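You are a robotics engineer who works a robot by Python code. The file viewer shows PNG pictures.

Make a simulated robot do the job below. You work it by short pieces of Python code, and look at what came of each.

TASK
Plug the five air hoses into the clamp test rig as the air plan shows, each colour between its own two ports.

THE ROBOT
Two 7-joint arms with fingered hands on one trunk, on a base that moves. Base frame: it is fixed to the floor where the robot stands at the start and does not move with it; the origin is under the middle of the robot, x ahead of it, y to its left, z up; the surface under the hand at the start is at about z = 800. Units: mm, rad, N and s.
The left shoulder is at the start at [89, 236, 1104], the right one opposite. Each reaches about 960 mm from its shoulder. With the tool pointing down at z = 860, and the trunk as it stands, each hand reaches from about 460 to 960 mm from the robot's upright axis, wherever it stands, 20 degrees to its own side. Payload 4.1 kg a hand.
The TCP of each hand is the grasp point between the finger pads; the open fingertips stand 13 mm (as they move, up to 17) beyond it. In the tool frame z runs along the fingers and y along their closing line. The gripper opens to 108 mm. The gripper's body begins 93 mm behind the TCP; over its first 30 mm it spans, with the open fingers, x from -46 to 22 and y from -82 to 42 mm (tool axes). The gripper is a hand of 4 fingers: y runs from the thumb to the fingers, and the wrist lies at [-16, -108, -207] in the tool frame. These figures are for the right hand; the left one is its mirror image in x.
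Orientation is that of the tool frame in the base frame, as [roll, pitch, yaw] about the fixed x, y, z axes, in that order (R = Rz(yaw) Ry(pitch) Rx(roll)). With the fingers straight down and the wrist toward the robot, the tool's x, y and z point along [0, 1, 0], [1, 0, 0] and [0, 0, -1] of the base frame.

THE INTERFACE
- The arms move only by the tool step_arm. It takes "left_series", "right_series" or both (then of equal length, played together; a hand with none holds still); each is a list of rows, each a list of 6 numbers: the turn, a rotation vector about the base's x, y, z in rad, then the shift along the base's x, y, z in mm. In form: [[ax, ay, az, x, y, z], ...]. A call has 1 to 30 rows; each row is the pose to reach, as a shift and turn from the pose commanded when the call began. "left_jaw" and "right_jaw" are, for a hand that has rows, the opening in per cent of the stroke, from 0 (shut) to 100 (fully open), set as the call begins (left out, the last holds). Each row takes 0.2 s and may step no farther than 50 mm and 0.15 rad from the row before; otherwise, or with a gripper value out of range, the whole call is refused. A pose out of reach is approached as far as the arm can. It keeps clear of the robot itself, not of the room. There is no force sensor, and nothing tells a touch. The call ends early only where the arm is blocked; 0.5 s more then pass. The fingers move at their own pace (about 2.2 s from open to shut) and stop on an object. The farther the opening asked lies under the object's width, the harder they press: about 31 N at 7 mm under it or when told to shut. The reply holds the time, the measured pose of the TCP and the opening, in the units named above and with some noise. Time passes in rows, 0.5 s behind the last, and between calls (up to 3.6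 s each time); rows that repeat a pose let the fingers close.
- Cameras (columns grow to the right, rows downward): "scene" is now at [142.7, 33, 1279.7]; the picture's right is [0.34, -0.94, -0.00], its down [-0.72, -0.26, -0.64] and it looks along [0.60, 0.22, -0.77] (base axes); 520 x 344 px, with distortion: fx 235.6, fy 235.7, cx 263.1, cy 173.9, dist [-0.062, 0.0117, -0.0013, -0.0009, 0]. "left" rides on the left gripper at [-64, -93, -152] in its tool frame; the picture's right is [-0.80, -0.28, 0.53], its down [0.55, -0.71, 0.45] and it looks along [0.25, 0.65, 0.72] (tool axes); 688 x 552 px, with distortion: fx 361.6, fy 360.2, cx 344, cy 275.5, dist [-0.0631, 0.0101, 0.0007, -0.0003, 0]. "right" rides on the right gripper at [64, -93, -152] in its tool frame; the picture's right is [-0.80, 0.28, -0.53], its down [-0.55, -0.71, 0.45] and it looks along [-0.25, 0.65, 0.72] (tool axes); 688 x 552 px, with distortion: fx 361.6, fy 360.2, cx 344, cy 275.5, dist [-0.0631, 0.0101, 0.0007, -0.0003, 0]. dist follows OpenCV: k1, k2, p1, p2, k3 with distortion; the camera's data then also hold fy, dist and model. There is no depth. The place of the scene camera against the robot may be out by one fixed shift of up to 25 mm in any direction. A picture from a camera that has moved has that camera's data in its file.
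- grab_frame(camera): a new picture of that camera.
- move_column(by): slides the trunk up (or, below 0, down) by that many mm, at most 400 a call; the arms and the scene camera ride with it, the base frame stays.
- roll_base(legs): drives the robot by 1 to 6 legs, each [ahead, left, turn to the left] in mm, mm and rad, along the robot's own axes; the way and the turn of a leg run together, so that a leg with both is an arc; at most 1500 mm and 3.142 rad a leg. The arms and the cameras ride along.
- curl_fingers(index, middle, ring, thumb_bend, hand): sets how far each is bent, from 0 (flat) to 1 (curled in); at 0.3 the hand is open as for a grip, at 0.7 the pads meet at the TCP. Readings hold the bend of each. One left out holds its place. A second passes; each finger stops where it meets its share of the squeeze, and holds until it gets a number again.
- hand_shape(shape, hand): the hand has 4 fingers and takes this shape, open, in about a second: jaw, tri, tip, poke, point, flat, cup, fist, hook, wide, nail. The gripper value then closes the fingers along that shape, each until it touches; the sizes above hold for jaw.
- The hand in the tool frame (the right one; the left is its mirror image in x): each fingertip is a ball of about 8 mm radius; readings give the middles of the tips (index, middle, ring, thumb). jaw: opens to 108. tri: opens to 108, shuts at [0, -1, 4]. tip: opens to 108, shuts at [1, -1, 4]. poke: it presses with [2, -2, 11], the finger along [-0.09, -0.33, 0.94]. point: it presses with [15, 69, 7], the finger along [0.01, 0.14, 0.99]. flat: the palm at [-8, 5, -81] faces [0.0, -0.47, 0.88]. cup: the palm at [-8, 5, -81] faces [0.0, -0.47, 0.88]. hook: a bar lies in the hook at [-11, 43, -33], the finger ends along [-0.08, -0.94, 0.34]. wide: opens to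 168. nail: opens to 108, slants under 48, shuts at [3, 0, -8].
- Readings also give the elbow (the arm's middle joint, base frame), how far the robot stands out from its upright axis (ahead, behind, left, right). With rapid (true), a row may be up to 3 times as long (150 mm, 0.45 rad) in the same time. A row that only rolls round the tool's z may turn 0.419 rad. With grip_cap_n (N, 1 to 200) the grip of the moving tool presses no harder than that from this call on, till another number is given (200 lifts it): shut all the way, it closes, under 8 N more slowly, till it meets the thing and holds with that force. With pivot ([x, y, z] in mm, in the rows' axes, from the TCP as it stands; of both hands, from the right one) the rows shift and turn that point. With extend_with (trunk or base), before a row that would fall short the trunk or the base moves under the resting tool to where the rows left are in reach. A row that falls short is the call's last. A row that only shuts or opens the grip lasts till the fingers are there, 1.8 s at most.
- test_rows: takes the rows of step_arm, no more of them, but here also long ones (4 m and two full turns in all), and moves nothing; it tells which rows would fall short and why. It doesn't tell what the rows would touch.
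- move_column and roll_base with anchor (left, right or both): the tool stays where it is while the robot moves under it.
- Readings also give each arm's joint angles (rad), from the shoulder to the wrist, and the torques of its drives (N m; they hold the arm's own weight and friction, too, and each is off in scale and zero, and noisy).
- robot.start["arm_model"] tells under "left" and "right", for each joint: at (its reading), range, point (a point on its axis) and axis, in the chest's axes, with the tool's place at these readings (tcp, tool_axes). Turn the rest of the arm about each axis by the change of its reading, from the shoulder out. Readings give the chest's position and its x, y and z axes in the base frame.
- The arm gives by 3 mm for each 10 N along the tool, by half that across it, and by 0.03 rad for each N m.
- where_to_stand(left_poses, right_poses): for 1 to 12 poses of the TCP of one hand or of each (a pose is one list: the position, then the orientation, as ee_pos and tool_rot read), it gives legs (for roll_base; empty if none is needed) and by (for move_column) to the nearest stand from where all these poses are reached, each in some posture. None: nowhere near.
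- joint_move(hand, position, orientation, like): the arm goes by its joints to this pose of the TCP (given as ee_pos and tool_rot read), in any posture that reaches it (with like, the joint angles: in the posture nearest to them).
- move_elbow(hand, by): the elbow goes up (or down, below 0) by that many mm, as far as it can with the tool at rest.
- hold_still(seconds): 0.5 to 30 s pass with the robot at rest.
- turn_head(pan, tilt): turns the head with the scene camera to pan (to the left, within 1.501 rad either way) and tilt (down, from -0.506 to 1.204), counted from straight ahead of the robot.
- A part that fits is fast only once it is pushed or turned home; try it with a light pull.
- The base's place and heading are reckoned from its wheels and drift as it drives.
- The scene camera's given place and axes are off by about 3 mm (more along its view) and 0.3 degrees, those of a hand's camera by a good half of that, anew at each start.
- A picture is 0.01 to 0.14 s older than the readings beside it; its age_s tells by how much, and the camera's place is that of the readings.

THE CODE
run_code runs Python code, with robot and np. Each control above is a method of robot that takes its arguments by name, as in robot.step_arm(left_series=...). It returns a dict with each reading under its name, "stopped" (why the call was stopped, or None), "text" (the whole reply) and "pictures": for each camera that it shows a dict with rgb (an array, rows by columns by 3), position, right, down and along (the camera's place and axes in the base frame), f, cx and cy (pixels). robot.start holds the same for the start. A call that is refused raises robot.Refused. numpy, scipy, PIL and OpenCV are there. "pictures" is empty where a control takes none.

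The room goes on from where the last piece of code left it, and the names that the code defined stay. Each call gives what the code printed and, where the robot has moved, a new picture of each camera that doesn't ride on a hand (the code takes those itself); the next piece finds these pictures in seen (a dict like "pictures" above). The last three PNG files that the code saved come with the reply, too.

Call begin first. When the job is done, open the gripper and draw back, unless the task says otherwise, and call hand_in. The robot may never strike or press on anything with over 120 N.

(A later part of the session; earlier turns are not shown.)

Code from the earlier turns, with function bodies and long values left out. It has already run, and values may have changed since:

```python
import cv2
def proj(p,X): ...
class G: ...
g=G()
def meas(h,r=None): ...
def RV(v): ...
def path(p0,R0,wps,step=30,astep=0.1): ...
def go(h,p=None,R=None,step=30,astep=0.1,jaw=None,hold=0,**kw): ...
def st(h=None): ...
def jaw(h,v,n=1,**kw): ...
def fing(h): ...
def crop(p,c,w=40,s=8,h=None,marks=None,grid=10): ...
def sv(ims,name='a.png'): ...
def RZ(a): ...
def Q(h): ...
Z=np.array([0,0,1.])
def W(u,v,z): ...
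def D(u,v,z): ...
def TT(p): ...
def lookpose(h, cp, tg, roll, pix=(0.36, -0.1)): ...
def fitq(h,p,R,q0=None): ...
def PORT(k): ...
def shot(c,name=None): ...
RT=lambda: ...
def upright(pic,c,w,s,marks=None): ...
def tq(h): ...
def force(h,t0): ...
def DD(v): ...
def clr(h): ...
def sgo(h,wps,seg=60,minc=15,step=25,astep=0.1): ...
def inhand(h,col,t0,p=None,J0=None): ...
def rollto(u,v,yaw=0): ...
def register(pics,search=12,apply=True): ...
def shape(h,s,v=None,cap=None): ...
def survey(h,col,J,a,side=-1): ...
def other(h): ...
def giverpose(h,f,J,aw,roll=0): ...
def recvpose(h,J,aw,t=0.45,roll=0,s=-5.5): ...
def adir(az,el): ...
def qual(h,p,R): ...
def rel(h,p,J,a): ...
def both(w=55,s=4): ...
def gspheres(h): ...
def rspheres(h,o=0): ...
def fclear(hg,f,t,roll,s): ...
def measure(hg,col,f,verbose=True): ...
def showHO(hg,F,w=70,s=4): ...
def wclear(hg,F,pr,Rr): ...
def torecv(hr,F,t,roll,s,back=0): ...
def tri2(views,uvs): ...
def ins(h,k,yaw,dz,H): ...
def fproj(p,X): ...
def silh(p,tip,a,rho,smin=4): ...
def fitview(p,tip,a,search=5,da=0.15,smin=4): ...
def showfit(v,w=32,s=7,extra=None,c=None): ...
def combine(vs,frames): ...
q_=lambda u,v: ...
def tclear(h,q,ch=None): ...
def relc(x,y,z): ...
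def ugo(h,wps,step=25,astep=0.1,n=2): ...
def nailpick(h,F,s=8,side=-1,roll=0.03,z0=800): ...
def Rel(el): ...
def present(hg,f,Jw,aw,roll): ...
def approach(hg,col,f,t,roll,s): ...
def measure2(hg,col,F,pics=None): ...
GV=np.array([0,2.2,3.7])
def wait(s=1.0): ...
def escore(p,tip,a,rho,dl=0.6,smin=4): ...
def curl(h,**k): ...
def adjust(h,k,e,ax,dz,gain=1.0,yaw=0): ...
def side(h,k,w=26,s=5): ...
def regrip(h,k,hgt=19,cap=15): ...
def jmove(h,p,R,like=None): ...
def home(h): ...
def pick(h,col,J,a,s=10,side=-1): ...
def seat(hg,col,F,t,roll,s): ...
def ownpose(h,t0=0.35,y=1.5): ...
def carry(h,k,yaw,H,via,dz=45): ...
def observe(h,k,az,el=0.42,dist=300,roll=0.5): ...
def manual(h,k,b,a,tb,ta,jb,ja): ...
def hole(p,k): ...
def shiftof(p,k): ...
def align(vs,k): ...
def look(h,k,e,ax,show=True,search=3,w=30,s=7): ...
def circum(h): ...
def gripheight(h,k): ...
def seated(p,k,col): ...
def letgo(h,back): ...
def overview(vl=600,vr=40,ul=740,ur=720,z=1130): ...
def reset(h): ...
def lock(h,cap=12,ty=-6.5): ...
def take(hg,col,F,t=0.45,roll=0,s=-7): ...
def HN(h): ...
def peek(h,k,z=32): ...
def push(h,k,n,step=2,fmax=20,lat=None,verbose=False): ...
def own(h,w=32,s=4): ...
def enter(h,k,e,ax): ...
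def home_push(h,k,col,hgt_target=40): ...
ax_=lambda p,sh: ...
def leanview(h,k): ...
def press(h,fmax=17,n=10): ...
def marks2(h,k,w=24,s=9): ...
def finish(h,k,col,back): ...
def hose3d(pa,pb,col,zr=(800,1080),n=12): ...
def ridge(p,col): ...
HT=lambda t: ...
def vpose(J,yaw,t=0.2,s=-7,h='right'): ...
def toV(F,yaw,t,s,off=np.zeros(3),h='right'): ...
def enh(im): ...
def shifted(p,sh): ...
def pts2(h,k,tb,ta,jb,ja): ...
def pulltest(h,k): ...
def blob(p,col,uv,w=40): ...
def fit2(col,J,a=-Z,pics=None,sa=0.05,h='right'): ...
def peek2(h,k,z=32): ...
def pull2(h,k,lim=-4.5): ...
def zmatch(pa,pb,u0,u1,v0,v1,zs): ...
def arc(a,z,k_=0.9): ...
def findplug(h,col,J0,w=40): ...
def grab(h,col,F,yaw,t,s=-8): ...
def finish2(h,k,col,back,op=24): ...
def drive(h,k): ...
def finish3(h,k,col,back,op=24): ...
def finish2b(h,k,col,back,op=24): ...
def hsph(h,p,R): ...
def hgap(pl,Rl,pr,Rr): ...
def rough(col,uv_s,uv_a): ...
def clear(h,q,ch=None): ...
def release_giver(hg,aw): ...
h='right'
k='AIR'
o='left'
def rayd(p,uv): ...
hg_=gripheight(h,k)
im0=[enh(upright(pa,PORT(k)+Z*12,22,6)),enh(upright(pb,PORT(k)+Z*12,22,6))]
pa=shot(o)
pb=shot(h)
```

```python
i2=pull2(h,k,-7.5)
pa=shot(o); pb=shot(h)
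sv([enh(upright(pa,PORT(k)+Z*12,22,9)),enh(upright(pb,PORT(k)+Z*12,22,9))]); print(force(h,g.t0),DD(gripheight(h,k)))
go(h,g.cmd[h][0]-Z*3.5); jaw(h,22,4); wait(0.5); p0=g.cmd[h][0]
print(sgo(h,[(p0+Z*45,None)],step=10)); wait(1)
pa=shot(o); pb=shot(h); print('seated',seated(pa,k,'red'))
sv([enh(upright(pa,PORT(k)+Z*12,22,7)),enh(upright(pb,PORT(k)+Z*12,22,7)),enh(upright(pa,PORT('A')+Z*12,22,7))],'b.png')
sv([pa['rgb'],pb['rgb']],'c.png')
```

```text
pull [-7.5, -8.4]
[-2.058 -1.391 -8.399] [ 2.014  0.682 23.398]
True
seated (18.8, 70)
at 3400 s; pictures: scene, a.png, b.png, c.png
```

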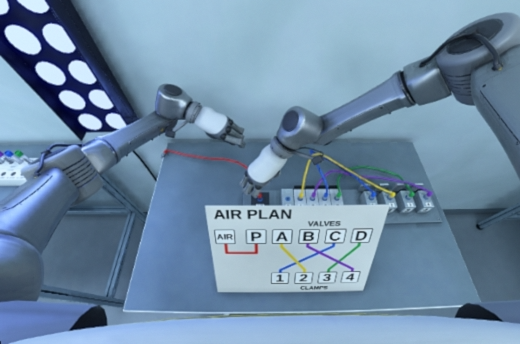

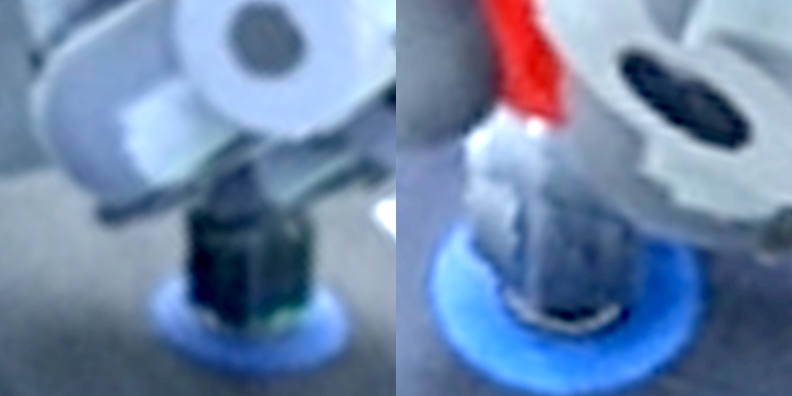

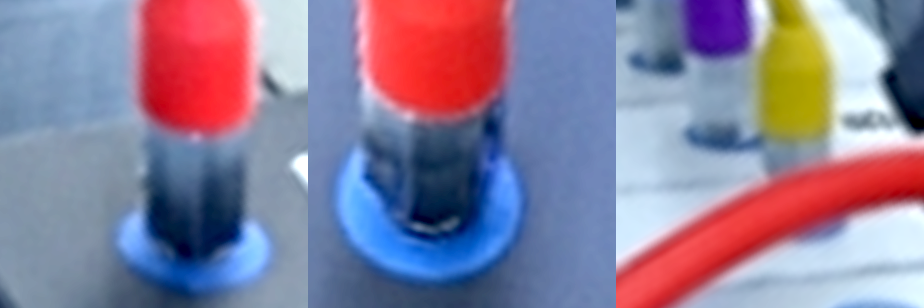

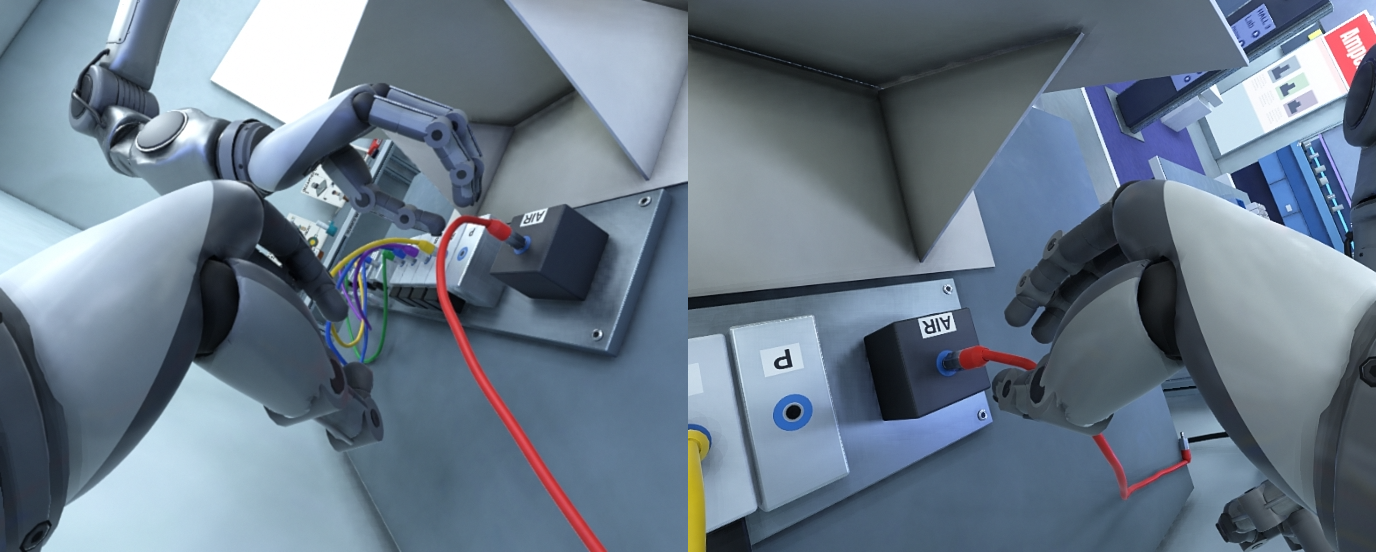

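```python
print(g.done, shiftof(pa,k), shiftof(pb,k))
out=[]
for p in (pa,pb):
    sh=shiftof(p,k)[0]; m=proj(p,[PORT(k)-sh+Z*z for z in range(0,35,5)]); out.append(enh(crop(p,m[2],24,10,marks=m)))
sv(out)
for kk,col in (('A','yellow'),('B','purple'),('C','blue'),('D','green'),('AIR','red')):
    try: print(kk,seated(pa,kk,col),seated(pb,kk,col))
    except Exception as e: print(kk,e)
```

```text
['B', 'A', 'C', '3', 'D', '4', '1', '2'] (array([ 3.682, -2.272, -0.191]), array([522.05 , 244.923]), ['AIR']) (array([ 2.601, -2.94 , -1.581]), array([259.919, 362.369]), ['AIR'])
A (17.5, 48) (16.0, 0)
B (17.1, 47) (16.0, 0)
C OpenCV(4.12.0) /io/opencv/modules/imgproc/src/color.cpp:199: error: (-215:Assertion failed) !_src.empty() in function 'cvtColor'

D OpenCV(4.12.0) /io/opencv/modules/imgproc/src/color.cpp:199: error: (-215:Assertion failed) !_src.empty() in function 'cvtColor'

AIR (18.8, 70) (21.8, 86)
at 3400 s; pictures: a.png
```

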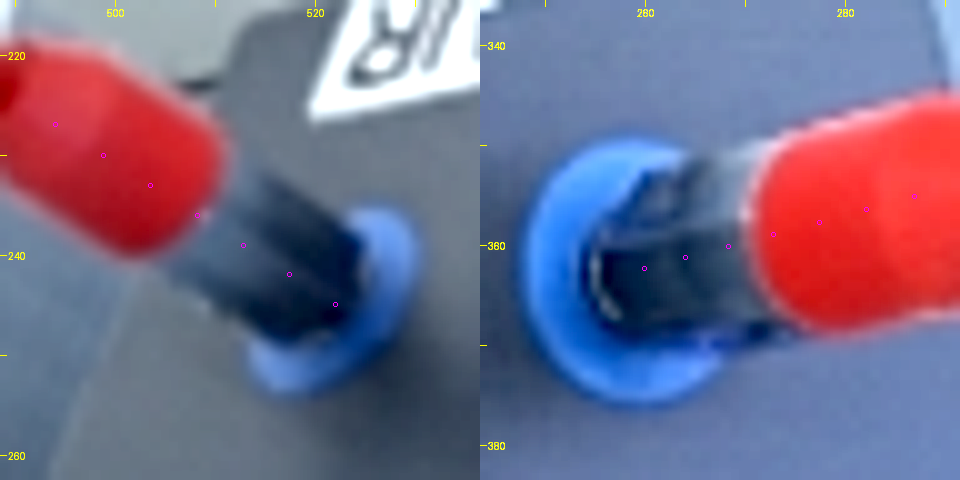

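```python
p0=g.cmd[h][0]
print(sgo(h,[(p0+D(0,-15,70),None)],step=12))
for az,el,d,roll in [(1.8,0.28,250,0.3),(1.8,0.3,270,0.3),(1.8,0.25,270,0.6),(1.75,0.25,250,0.0)]:
    p,R=lookpose(o,PORT(k)+Z*10+adir(az,el)*d,PORT(k)+Z*10,roll,pix=(0.3,-0.15))
    X,r_=hsph(o,p,R)
    print(az,el,d,roll,TT(p),qual(o,p,R),'low',(X[:,2]-r_).min())
```

```text
True
1.8 0.28 250 0.3 [666.792 493.833 885.065] m 0.80 clr [129. 194.] q [ 0.28  0.69 -0.79  1.36 -0.8   0.68  1.05] low 867.0649450151212
1.8 0.3 270 0.3 [662.516 512.161 892.523] m 0.80 clr [136. 188.] q [ 0.27  0.74 -0.79  1.4  -0.8   0.68  1.07] low 874.5230401523202
1.8 0.25 270 0.6 [662.593 507.049 910.89 ] m 0.81 clr [126. 202.] q [ 0.21  0.71 -0.71  1.45 -0.82  0.71  0.77] low 892.8900658645125
1.75 0.25 250 0.0 [664.362 495.651 860.251] m 0.74 clr [143. 171.] q [ 0.33  0.65 -0.84  1.2  -0.7   0.8   1.21] low 842.2512123178133
at 3402 s; pictures: scene
```

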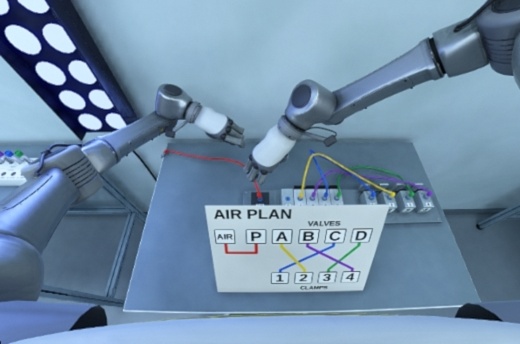

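```python
az,el,d,roll=1.8,0.22,235,0.5
p,R=lookpose(o,PORT(k)+Z*10+adir(az,el)*d,PORT(k)+Z*10,roll,pix=(0.3,-0.15))
X,r_=hsph(o,p,R); print(TT(p),qual(o,p,R),'low',(X[:,2]-r_).min(),hgap(p,R,*g.cmd['right']))
ok=sgo(o,[(p+D(0,40,50),R),(p,R)]); wait(0.8); pa=shot(o)
sv([enh(upright(pa,PORT(kk)+Z*12,w,220/w)) for kk,w in (('AIR',32),('A',21),('B',19))]); sv([pa['rgb']],'b.png')
for kk,col in (('A','yellow'),('B','purple'),('AIR','red')): print(kk,seated(pa,kk,col))
```

```text
[670.832 476.847 892.751] m 0.81 clr [130. 207.] q [ 0.24  0.63 -0.73  1.36 -0.8   0.71  0.81] low 874.7508419761226 69.4
A (16.2, 61)
B (16.8, 31)
AIR (19.7, 93)
at 3408 s; pictures: scene, a.png, b.png
```

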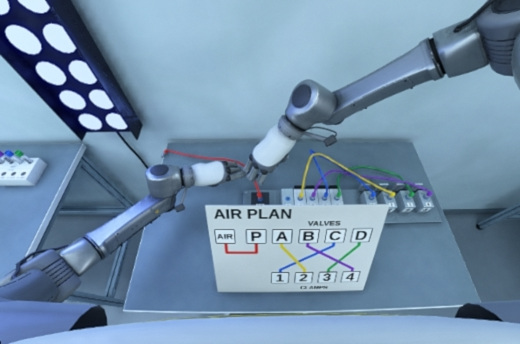

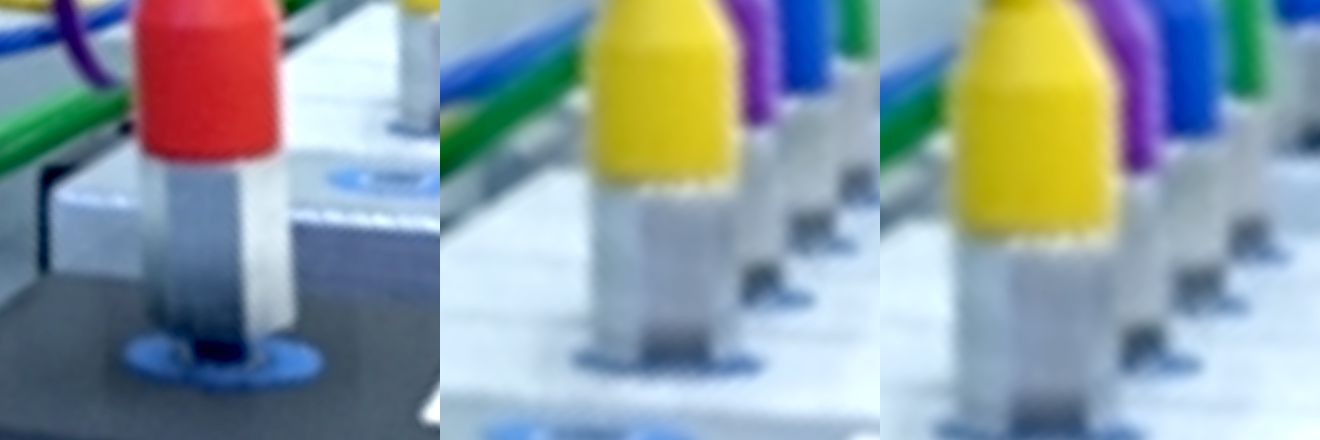

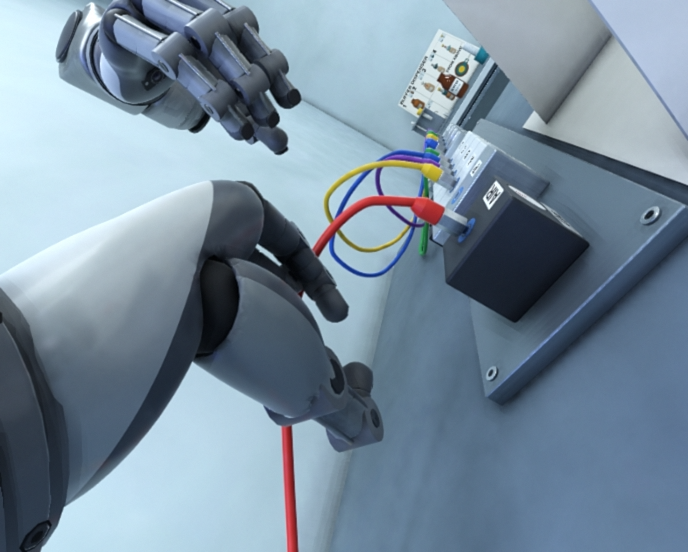

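```python
print(GV)
p0=g.cmd[h][0]
print(sgo(h,[(p0+D(0,15,-70),None)],step=12)); wait(0.8)
hg_=gripheight(h,k); print(DD(hg_))
go(h,g.cmd[h][0]+(D(0,0,44)-hg_),step=6); wait(0.8); print(DD(gripheight(h,k)))
curl(h,index=0.645,middle=0.66,ring=0.66,thumb_bend=0.665)
print(circum(h))
pa=shot(o); pb=shot(h)
sv([enh(upright(pa,PORT(k)+Z*25,55,4.5)),enh(upright(pb,PORT(k)+Z*25,45,5.5))])
```

```text
[0.  2.2 3.7]
True
[ 1.05   0.269 67.575]
[ 0.464 -0.13  45.553]
right fingers 16.1 [0.65, 0.66, 0.66, 0.65] [[8.8, 14.7, 3.6], [-9.6, 13.6, 4.2], [-26.5, 13.5, -0.2], [0.1, -14.9, 3.1]]
(array([0.38 , 1.096]), np.float64(15.998591458247459))
at 3414 s; pictures: scene, a.png
```

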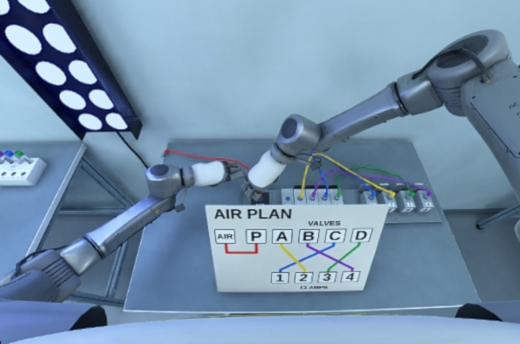

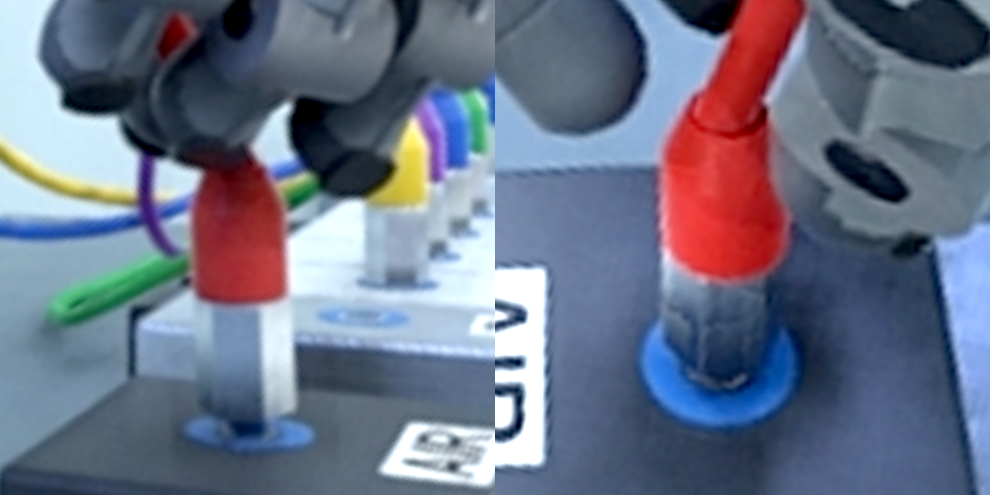

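```python
go(h,g.cmd[h][0]+D(-1,0,-3),step=4,hold=1,grip_cap_n=22); wait(0.5)
curl(h,index=0.72,middle=0.717,thumb_bend=0.72); wait(0.5)
g.t0=tq(h); ims=[enh(upright(shot(o),PORT(k)+Z*20,44,3))]; L=[]; peak=0
for i in range(12):
    z0=meas(h)[0][2]; go(h,g.cmd[h][0]-Z*1.8,hold=1); wait(0.5); F_=force(h,g.t0); Fz=float(F_[2]); dz=z0-meas(h)[0][2]; L.append((round(float(dz),1),np.round(DD(F_),1).tolist()))
    ims.append(enh(upright(shot(o),PORT(k)+Z*20,44,3)))
    if Fz>24 or (peak>12.5 and Fz<peak-4): break
    peak=max(peak,Fz)
print(L); fing(h); sv([ims[0]]+ims[-4:])
```

```text
right fingers 0.0 [0.72, 0.7, 0.66, 0.7] [[8.3, 2.7, 1.1], [-9.5, 7.8, 3.7], [-26.5, 13.5, -0.2], [0.5, -8.4, 2.8]]
off right [645.2 330.  902.7] 12.6 0.011
clock: 3428.5
left_ee_pos: [717.4, 395.6, 894.6]
left_tool_rot: [2.465, -0.426, 0.092]
left_grip_width: 26.2
left_shape: nail
left_bend: [0.69, 0.93, 0.95, 0.28]
left_fingertips: [[-1.4, 20.9, -8.1], [9.2, -4.0, -50.9], [27.0, -6.4, -60.3], [0.1, -22.1, -8.3]]
left_joint angles: [0.236, 0.632, -0.737, 1.375, -0.794, 0.7, 0.808]
left_joint torques: [13.17, 7.29, 5.9, 6.88, 0.62, 0.39, 0.05]
left_el
[(1.5, [0.1, -0.3, 2.3]), (-0.1, [-0.6, -1.5, 4.0]), (2.1, [-0.5, -1.3, 4.4]), (-0.7, [-1.6, -1.2, 9.0]), (0.3, [-1.4, -0.2, 12.4]), (2.9, [-2.5, -2.9, 10.3]), (-0.7, [-1.5, -0.1, 14.5]), (0.5, [-0.4, -2.1, 19.7]), (1.2, [-0.6, -2.1, 21.2]), (-1.8, [-4.4, -2.9, 27.2])]
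right fingers 0.0 [0.72, 0.71, 0.66, 0.69] [[7.0, 4.1, 2.9], [-9.6, 5.1, 3.0], [-26.5, 13.5, -0.2], [0.9, -7.2, 1.5]]
at 3429 s; pictures: scene, a.png
```

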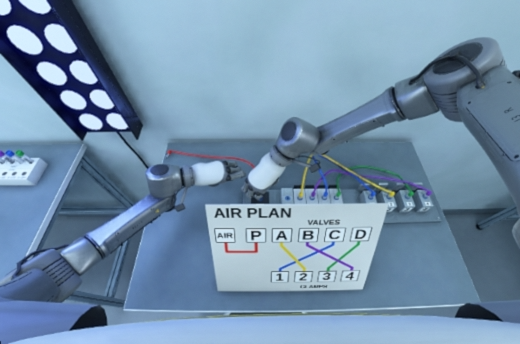

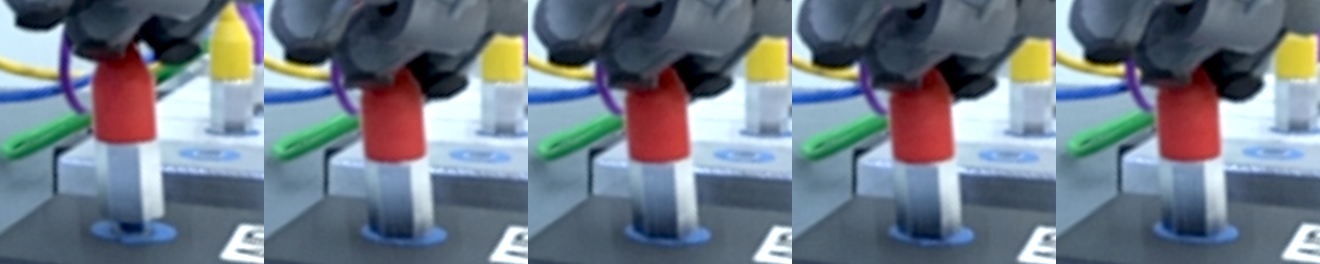

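```python
go(h,g.cmd[h][0]+Z*13,step=3); wait(0.5); print(force(h,g.t0))
curl(h,index=0.64,middle=0.65,ring=0.68,thumb_bend=0.655)
hg_=gripheight(h,k); print('grip',DD(hg_))
go(h,g.cmd[h][0]+Z*(21-hg_[2]),step=4); wait(0.6)
jaw(h,0,5,grip_cap_n=14); wait(0.8); fing(h); g.t0=tq(h)
pull2(h,k,-5); i1=enh(upright(shot(o),PORT(k)+Z*12,32,6))
go(h,g.cmd[h][0]-Z*2.5); jaw(h,22,4); wait(0.5); p0=g.cmd[h][0]
print(sgo(h,[(p0+Z*50,None),(p0+D(0,-20,125),None)],step=10)); wait(1)
pa=shot(o); print(seated(pa,k,'red'))
sv([i1,enh(upright(pa,PORT(k)+Z*12,32,6)),cv2.resize(pa['rgb'],None,fx=.7,fy=.7,interpolation=cv2.INTER_AREA)])
```

```text
[-1.363 -2.02   0.148]
right fingers 17.0 [0.64, 0.65, 0.68, 0.65] [[7.4, 15.0, 4.0], [-10.4, 14.4, 3.8], [-27.3, 10.9, 0.4], [0.6, -16.3, 2.9]]
grip [-0.615  1.326 35.396]
off right [647.8 330.9 888.5] 13.1 0.007
clock: 3433.1
left_ee_pos: [718.7, 395.5, 894.3]
left_tool_rot: [2.465, -0.425, 0.091]
left_grip_width: 26.2
left_shape: nail
left_bend: [0.69, 0.93, 0.95, 0.28]
left_fingertips: [[-1.4, 20.9, -8.1], [9.2, -4.0, -50.9], [27.0, -6.4, -60.3], [0.1, -22.1, -8.3]]
left_joint angles: [0.234, 0.634, -0.735, 1.382, -0.796, 0.698, 0.808]
left_joint torques: [12.23, 7.43, 6.23, 7.01, 0.6, 0.38, 0.04]
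left_
right jaw 3.5 [0.69, 0.69, 0.71, 0.69] [[9.2, 9.5, 3.6], [-10.3, 9.7, 4.2], [-27.2, 4.4, -0.1], [1.1, -9.3, 3.2]]
pull [-4.3, -5.8]
True
(16.9, 95)
at 3447 s; pictures: scene, a.png
```

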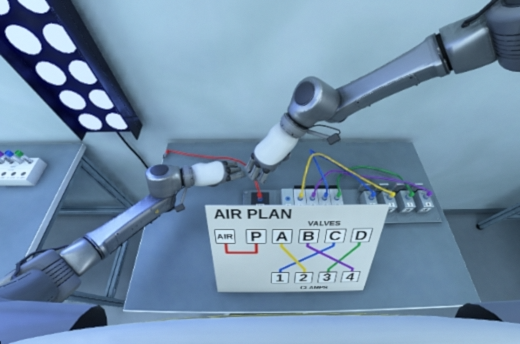

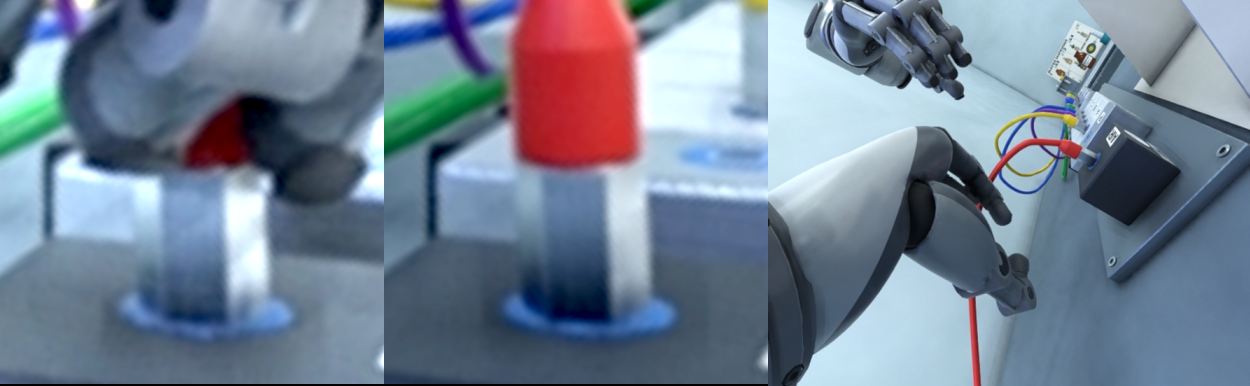

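```python
g.done.append('AIR')
p,R=g.cmd[o]
print(sgo(o,[(p+D(-10,60,130),R)]),clr(o)); wait(0.6)
pl=shot('left'); pr=shot('right'); ps_=shot('scene')
sv([pl['rgb'],pr['rgb']]); sv([cv2.resize(ps_['rgb'][60:260,100:360],None,fx=4,fy=4,interpolation=cv2.INTER_CUBIC)],'b.png')
```

```text
True [116. 189.]
at 3450 s; pictures: scene, a.png, b.png
```

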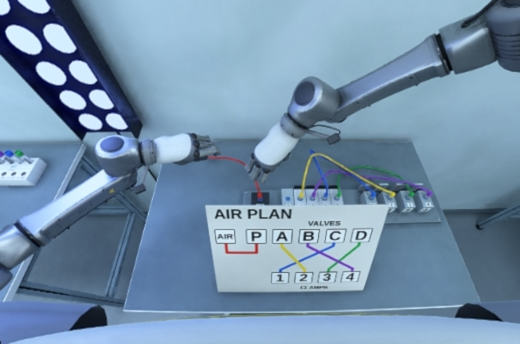

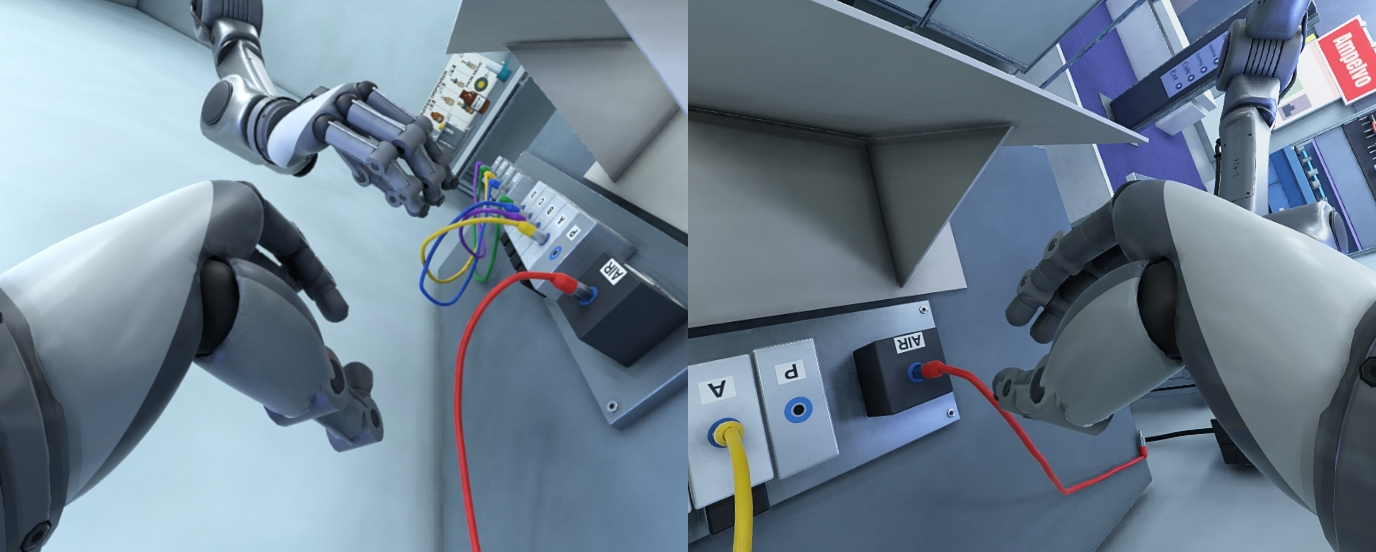

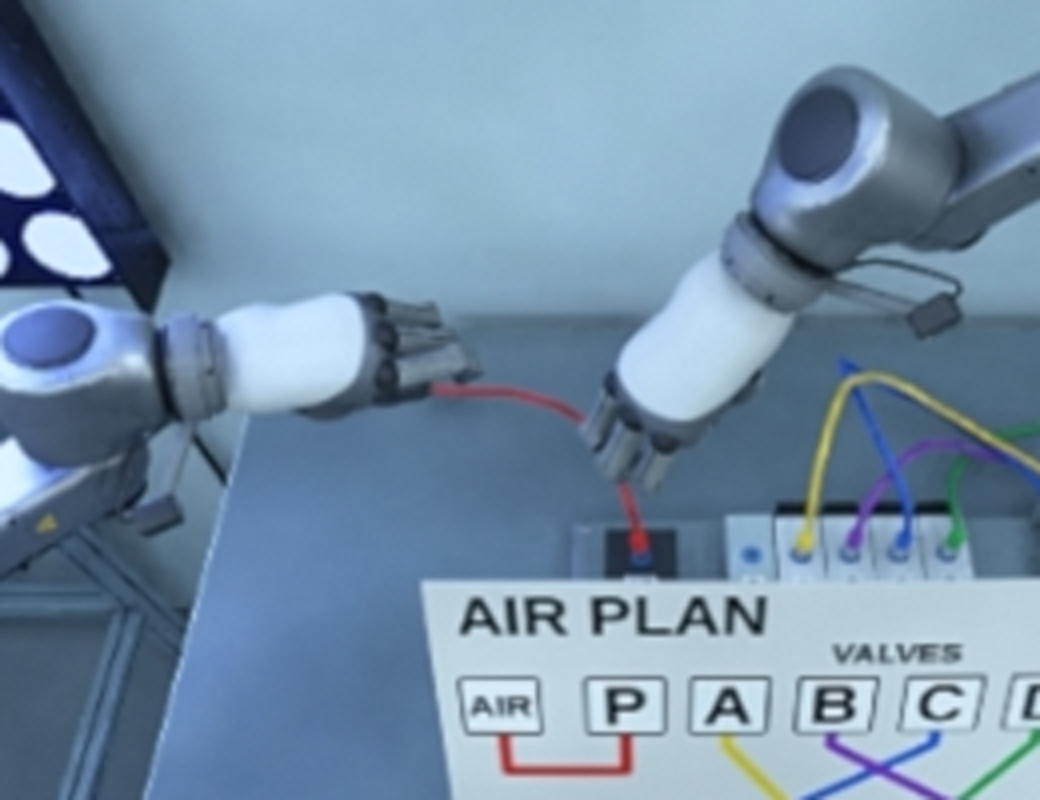

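```python
tg=W(790,620,820)
for cp,roll in [(W(520,720,1090),0.0),(W(520,720,1090),0.5),(W(520,720,1090),-0.5),(W(560,760,1120),0.0),(W(500,650,1150),0)]:
    p,R=lookpose(o,cp,tg,roll,pix=(0.45,-0.1)); print(TT(p),qual(o,p,R),hgap(p,R,*g.cmd['right']))
print(TT(g.cmd[o][0]),np.round(Q(o),2))
```

```text
[648.028 765.019 957.627] m 0.51 clr [170. 127.] q [ 0.28  1.41 -1.11  2.   -0.27 -0.54  1.77] 270.9
[677.157 755.762 990.185] m 0.51 clr [169. 122.] q [ 0.63  1.46 -1.46  2.   -0.44 -0.53  1.59] 269.8
[615.474 752.912 929.557] m 0.48 clr [172. 158.] q [ 0.03  1.3  -0.86  2.04 -0.09 -0.59  1.95] 272.4
[684.238 785.863 979.159] m 0.68 clr [224.  82.] q [ 0.84  1.5  -1.66  1.83 -0.38 -0.22  2.  ] 303.8
[ 599.962  726.796 1008.401] m 0.15 clr [127. 185.] q [ 0.37  1.43 -1.18  2.37 -0.02 -1.08  1.77] 211.0
[ 660.832  536.847 1022.751] [ 0.23  0.92 -0.66  1.7  -0.78  0.66  1.06]
at 3450 s; pictures: none, as the robot has not moved
```

```python
p,R=lookpose(o,W(520,720,1090),tg,0.5,pix=(0.45,-0.1))
print(sgo(o,[(p+Z*20,R)]),clr(o)); wait(0.8)
pl=shot('left'); pr=shot('right')
H=hose3d(pl,pr,'red'); H=H[np.argsort(H[:,1]+H[:,0])]; print(np.round(H))
sv([pl['rgb'],pr['rgb']])
```

```text
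True [170. 128.]
[[700. 454. 924.   4.]
 [703. 457. 922.   4.]
 [706. 460. 920.   4.]
 [710. 463. 918.   4.]
 [714. 465. 916.   4.]
 [718. 468. 913.   3.]
 [721. 472. 910.   4.]
 [725. 475. 908.   4.]
 [728. 479. 904.   4.]
 [732. 483. 901.   4.]
 [736. 487. 898.   4.]
 [739. 491. 894.   4.]
 [743. 495. 891.   4.]
 [747. 499. 887.   4.]
 [751. 503. 883.   5.]
 [755. 508. 879.   4.]
 [759. 513. 875.   4.]
 [763. 518. 871.   4.]
 [766. 523. 867.   5.]
 [770. 529. 864.   5.]
 [774. 536. 859.   6.]
 [777. 542. 855.   7.]
 [781. 550. 850.   9.]
 [784. 557. 846.   9.]
 [788. 564. 840.  10.]
 [791. 571. 837.   9.]
 [794. 579. 833.   9.]
 [798. 586. 830.   9.]
 [801. 594. 826.  10.]
 [805. 602. 822.  10.]
 [807. 610. 821.   9.]
 [811. 620. 818.  10.]
 [815. 628. 814.  10.]
 [817. 637. 813.  11.]
 [820. 647. 811.  11.]
 [823. 656. 809.  12.]
 [826. 665. 809.  14.]
 [828. 676. 807.  14.]
 [830. 685. 807.  14.]
 [832. 695. 806.  11.]
 [835. 704. 805.  11.]
 [838. 715. 805.  13.]
 [840. 725. 805.  11.]
 [843. 736. 805.  15.]
 [842. 767. 813.  24.]]
at 3457 s; pictures: scene, a.png
```

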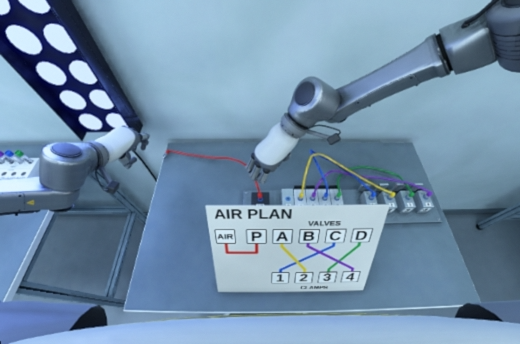

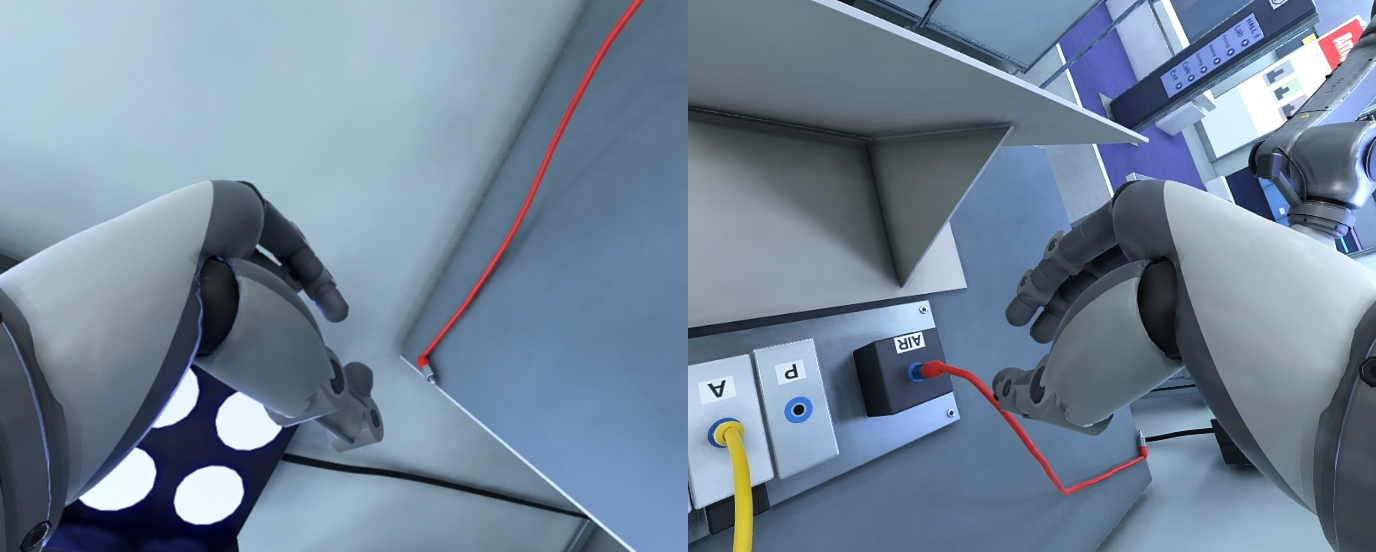

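```python
Hp=W(808,612,820)
Rp=RZ(-0.36)@RT()
for R_ in (Rp,RV(g.V*-0.2)@Rp,RV(g.V*-0.35)@Rp):
    print(qual(o,Hp+Z*60,R_), '|', qual(o,Hp+Z*4,R_))
def chain(h,wps,q=None,start=None):
    q=Q(h) if q is None else q; cur=g.cmd[h] if start is None else start
    for p,R in wps:
        mm=9; cm=np.array([999,999.])
        for pp,RR in path(*cur,[(p,R)],30,0.15):
            q,ok,m=fitq(h,pp,RR,q); mm=min(mm,m); cm=np.minimum(cm,clear(h,q))
            if not ok: print('no at',TT(pp)); return
        print(np.round(TT(p)),'m %.2f'%mm,np.round(cm),np.round(q,2)); cur=(p,R)
chain(o,[(Hp+Z*60,RV(g.V*-0.2)@Rp),(Hp+Z*4,RV(g.V*-0.2)@Rp),(W(770,580,920),RZ(-0.5)@RT()),(W(730,510,1040),RZ(-1.3)@RT()),(W(690,440,1120),RZ(-2.1)@RT()),(W(670,385,1135),RZ(-2.85)@RT()@RV([0,0.3,0]))])
```

```text
m 0.52 clr [188.  43.] q [ 1.01  0.9  -1.71  1.51  0.4  -0.45  1.32] | m 0.53 clr [199.  43.] q [ 0.93  0.81 -1.7   1.33  0.32 -0.37  1.37]
m 0.52 clr [165.  53.] q [ 0.81  0.9  -1.51  1.51 -0.04 -0.49  1.49] | m 0.53 clr [176.  53.] q [ 0.72  0.8  -1.46  1.31 -0.17 -0.4   1.54]
m 0.53 clr [155.  62.] q [ 0.66  0.88 -1.36  1.47 -0.37 -0.49  1.61] | m 0.54 clr [164.  62.] q [ 0.57  0.76 -1.27  1.26 -0.55 -0.38  1.68]
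[808. 612. 880.] m 0.51 [132.  53.] [ 0.81  0.9  -1.51  1.51 -0.04 -0.49  1.49]
[808. 612. 824.] m 1.09 [174.  53.] [ 0.71  0.8  -1.44  1.32 -0.16 -0.4   1.51]
[770. 580. 920.] m 0.74 [144.  60.] [ 1.12  0.97 -1.82  1.71  0.35 -0.45  1.37]
[ 730.  510. 1040.] m 0.17 [141.  87.] [ 1.74  0.89 -2.4   1.8   0.54  0.19  0.97]
[ 690.  440. 1120.] m 0.05 [194.  98.] [ 1.96  0.66 -2.51  1.6   0.2   0.82  0.91]
[ 670.  385. 1135.] m 0.08 [172.  96.] [ 1.91  0.6  -2.34  1.49 -0.03  1.06  0.41]
at 3457 s; pictures: none, as the robot has not moved
```

```python
shape(o,'tip',24,11)
Rp=RV(g.V*-0.15)@RZ(-0.36)@RT()
print(sgo(o,[(Hp+D(-30,30,110),Rp),(Hp+Z*45,Rp)]),clr(o)); wait(0.8)
pl=shot('left'); pr=shot('right')
H=hose3d(pl,pr,'red'); H=H[np.argsort(H[:,1]+H[:,0])]; print(np.round(H[(H[:,1]>560)&(H[:,1]<680)],1)); print(TT(meas(o)[0]))
sv([pl['rgb'],pr['rgb']])
```

```text
True [169.  53.]
[[786.5 561.6 843.7  16. ]
 [788.6 565.9 840.8  16. ]
 [790.2 570.1 839.1  15. ]
 [792.4 574.7 836.1  13. ]
 [794.4 579.2 834.   14. ]
 [796.3 583.7 832.   15. ]
 [798.3 588.4 829.8  16. ]
 [800.3 593.2 827.7  16. ]
 [802.2 598.5 826.5  16. ]
 [804.4 603.6 824.1  18. ]
 [806.1 609.2 823.   17. ]
 [808.3 614.9 821.5  17. ]
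 [825.2 654.1 803.1  26. ]
 [823.2 658.1 810.1  24. ]
 [825.1 664.2 809.8  22. ]
 [829.1 672.2 806.   20. ]]
[808.195 611.271 863.6  ]
at 3467 s; pictures: scene, a.png
```

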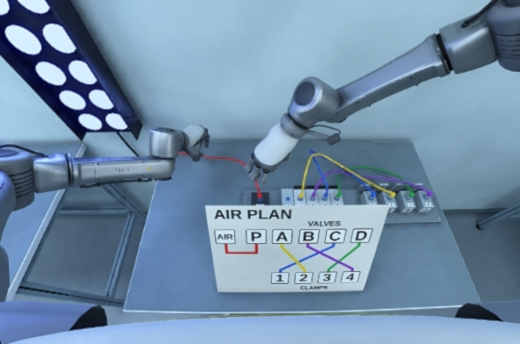

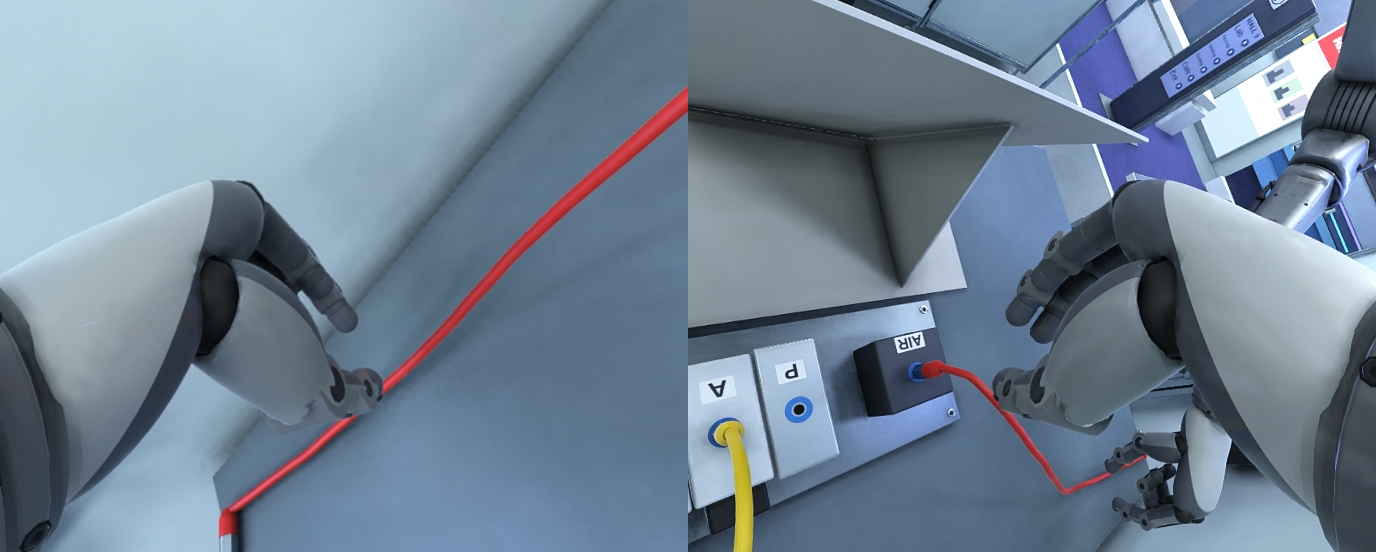

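```python
Hp=W(807.2,612,822)
sgo(o,[(Hp+Z*3,Rp)],step=8); wait(0.8); st(o)
pl=shot('left'); pr=shot('right'); pt,Rt=pl['tool']
ft=np.array(g.last[o+'_fingertips']); M=[pt+Rt@x for x in (ft[0],ft[3],(ft[0]+ft[3])/2)]
sv([enh(crop(pl,proj(pl,M[2])[0],60,4,marks=proj(pl,M))),enh(crop(pr,proj(pr,M[2])[0],40,6,marks=proj(pr,M)))]); fing(o)
```

```text
left [871.7 514.8 825.1] [ 3.002 -0.051  1.101] w 26.4 q [ 0.747  0.819 -1.484  1.37  -0.037 -0.433  1.456] elb [541.8, 786.3, 1190.7] err [-0.198 -0.841  0.1  ] [-0.001  0.002  0.005]
left tip 26.4 [0.61, 0.93, 0.95, 0.6] [[0.3, 19.9, 4.2], [9.2, -4.0, -50.9], [27.3, -7.2, -59.1], [0.9, -21.0, 2.8]]
at 3470 s; pictures: scene, a.png
```

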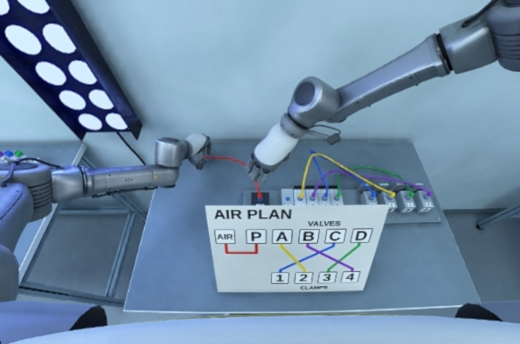

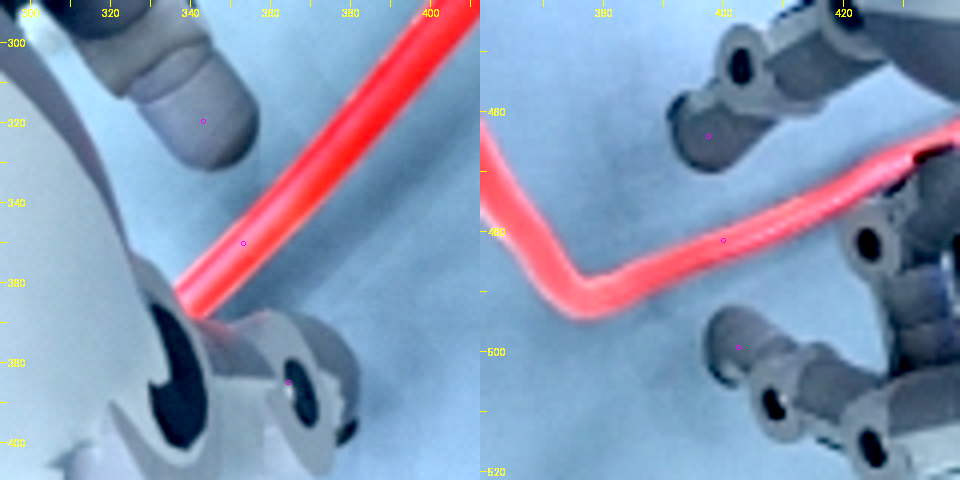

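```python
jaw(o,0,8,grip_cap_n=11); wait(1.0); fing(o); i0=enh(own(o,50,4))
sgo(o,[(W(795,597,850),Rp),(W(775,575,915),RZ(-0.5)@RT())],step=8,astep=0.04); wait(0.8); fing(o)
pl=shot('left'); pr=shot('right'); sv([i0,enh(own(o,50,4))],'b.png'); sv([pl['rgb'],pr['rgb']])
```

```text
left tip 0.0 [0.7, 1.0, 1.0, 0.7] [[-1.8, 3.9, 5.4], [8.9, -1.7, -63.1], [27.0, -3.9, -70.6], [-1.6, -3.0, 3.1]]
left tip 0.0 [0.69, 0.95, 0.97, 0.7] [[-2.7, 3.1, 4.3], [8.7, -4.3, -54.5], [27.0, -7.1, -62.7], [-0.6, -8.0, 4.1]]
at 3480 s; pictures: scene, b.png, a.png
```

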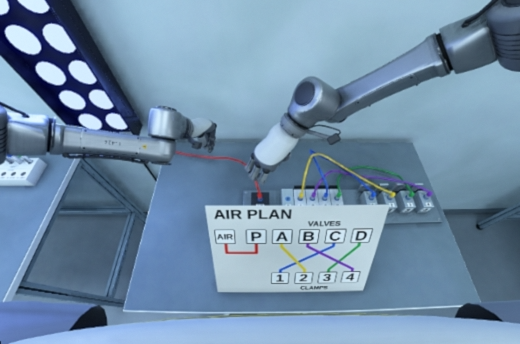

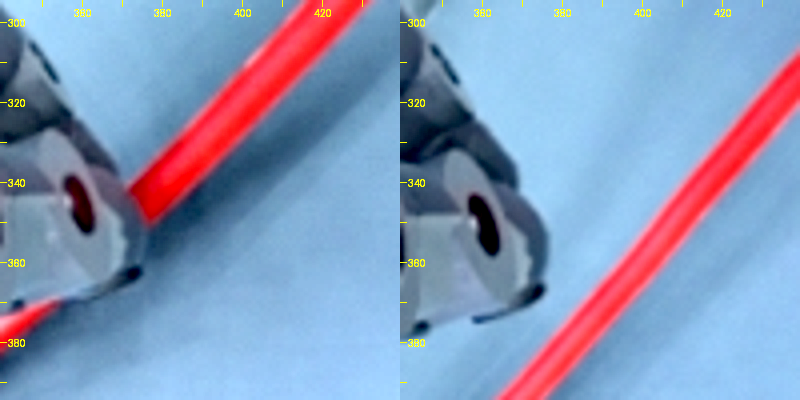

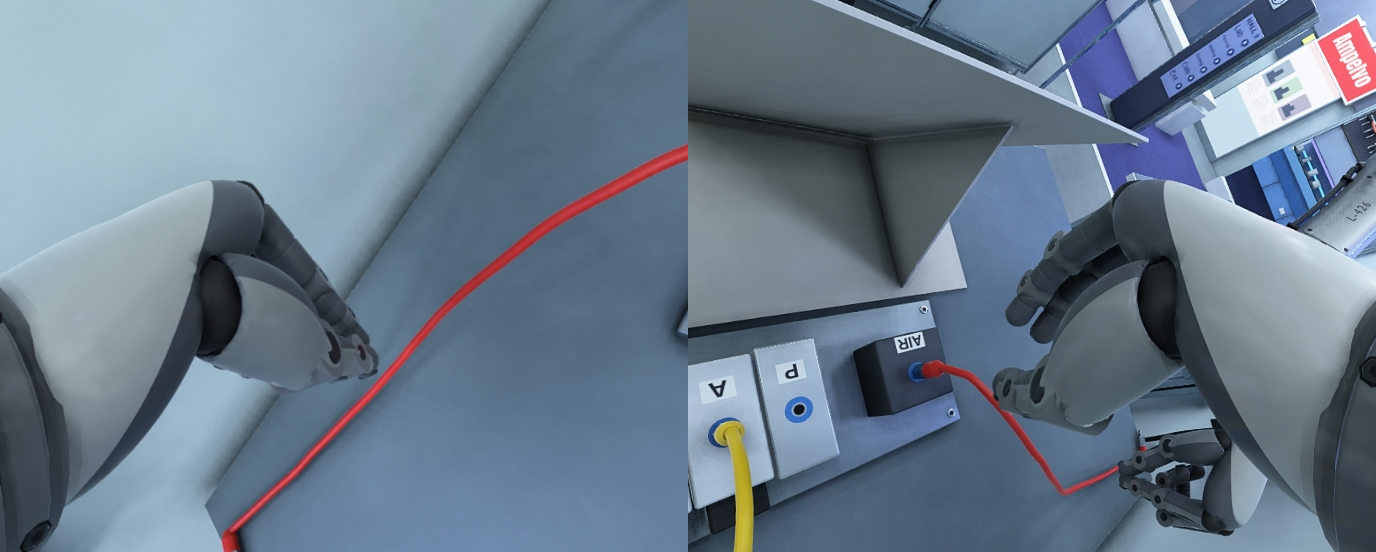

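```python
jaw(o,24,3)
sgo(o,[(Hp+Z*45,Rp)]); wait(0.8)
pl=shot('left'); pr=shot('right')
H=hose3d(pl,pr,'red'); H=H[np.argsort(H[:,1]+H[:,0])]; print(np.round(H[(H[:,1]>590)&(H[:,1]<680)],1))
sgo(o,[(Hp+Z*-3,Rp)],step=8); wait(0.8); st(o)
pl=shot('left'); pr=shot('right'); pt,Rt=pl['tool']
ft=np.array(g.last[o+'_fingertips']); M=[pt+Rt@x for x in (ft[0],ft[3],(ft[0]+ft[3])/2)]
sv([enh(crop(pl,proj(pl,M[2])[0],60,4,marks=proj(pl,M))),enh(crop(pr,proj(pr,M[2])[0],40,6,marks=proj(pr,M)))]); fing(o)
```

```text
[[800.8 593.6 826.   18. ]
 [802.  599.  825.6  19. ]
 [804.  604.1 823.5  18. ]
 [806.1 609.8 822.   16. ]
 [808.3 615.6 820.4  18. ]
 [825.8 656.7 801.1  25. ]
 [823.9 660.9 808.   26. ]
 [824.7 666.7 809.8  23. ]
 [828.6 674.8 806.3  18. ]]
left [871.3 514.1 819.9] [ 2.998 -0.054  1.1  ] w 27.2 q [ 0.726  0.803 -1.454  1.353 -0.035 -0.429  1.426] elb [539.2, 789.0, 1179.9] err [-0.598 -1.541  0.9  ] [-0.    -0.003  0.004]
left tip 27.2 [0.61, 0.93, 0.95, 0.6] [[-0.6, 19.4, 3.6], [9.7, -3.5, -51.4], [27.0, -7.8, -60.2], [1.4, -20.7, 3.2]]
at 3488 s; pictures: scene, a.png
```

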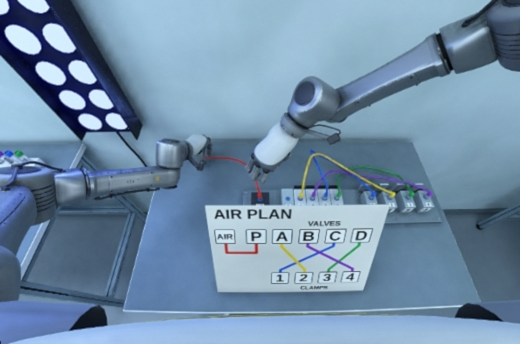

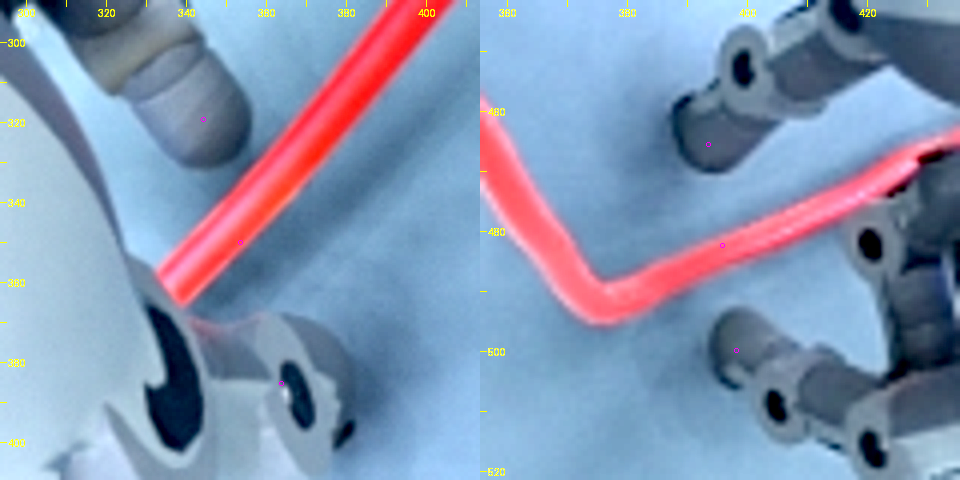

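```python
jaw(o,0,8,grip_cap_n=10); wait(1.0); fing(o); i0=enh(own(o,50,4))
sgo(o,[(W(802,606,838),Rp)],step=6,astep=0.04); wait(0.8); fing(o)
pr=shot('right'); sv([i0,enh(own(o,50,4)),enh(crop(pr,proj(pr,meas(o)[0])[0],40,5))])
```

```text
left tip 0.2 [0.66, 1.0, 1.0, 0.7] [[-1.5, 6.8, 4.9], [8.9, -2.9, -63.3], [27.5, -4.2, -71.4], [-0.6, -10.2, 5.9]]
left tip 0.2 [0.66, 1.0, 1.0, 0.7] [[-1.5, 6.8, 4.9], [8.9, -2.9, -63.3], [27.5, -4.2, -71.4], [-0.6, -10.2, 5.9]]
at 3494 s; pictures: scene, a.png
```

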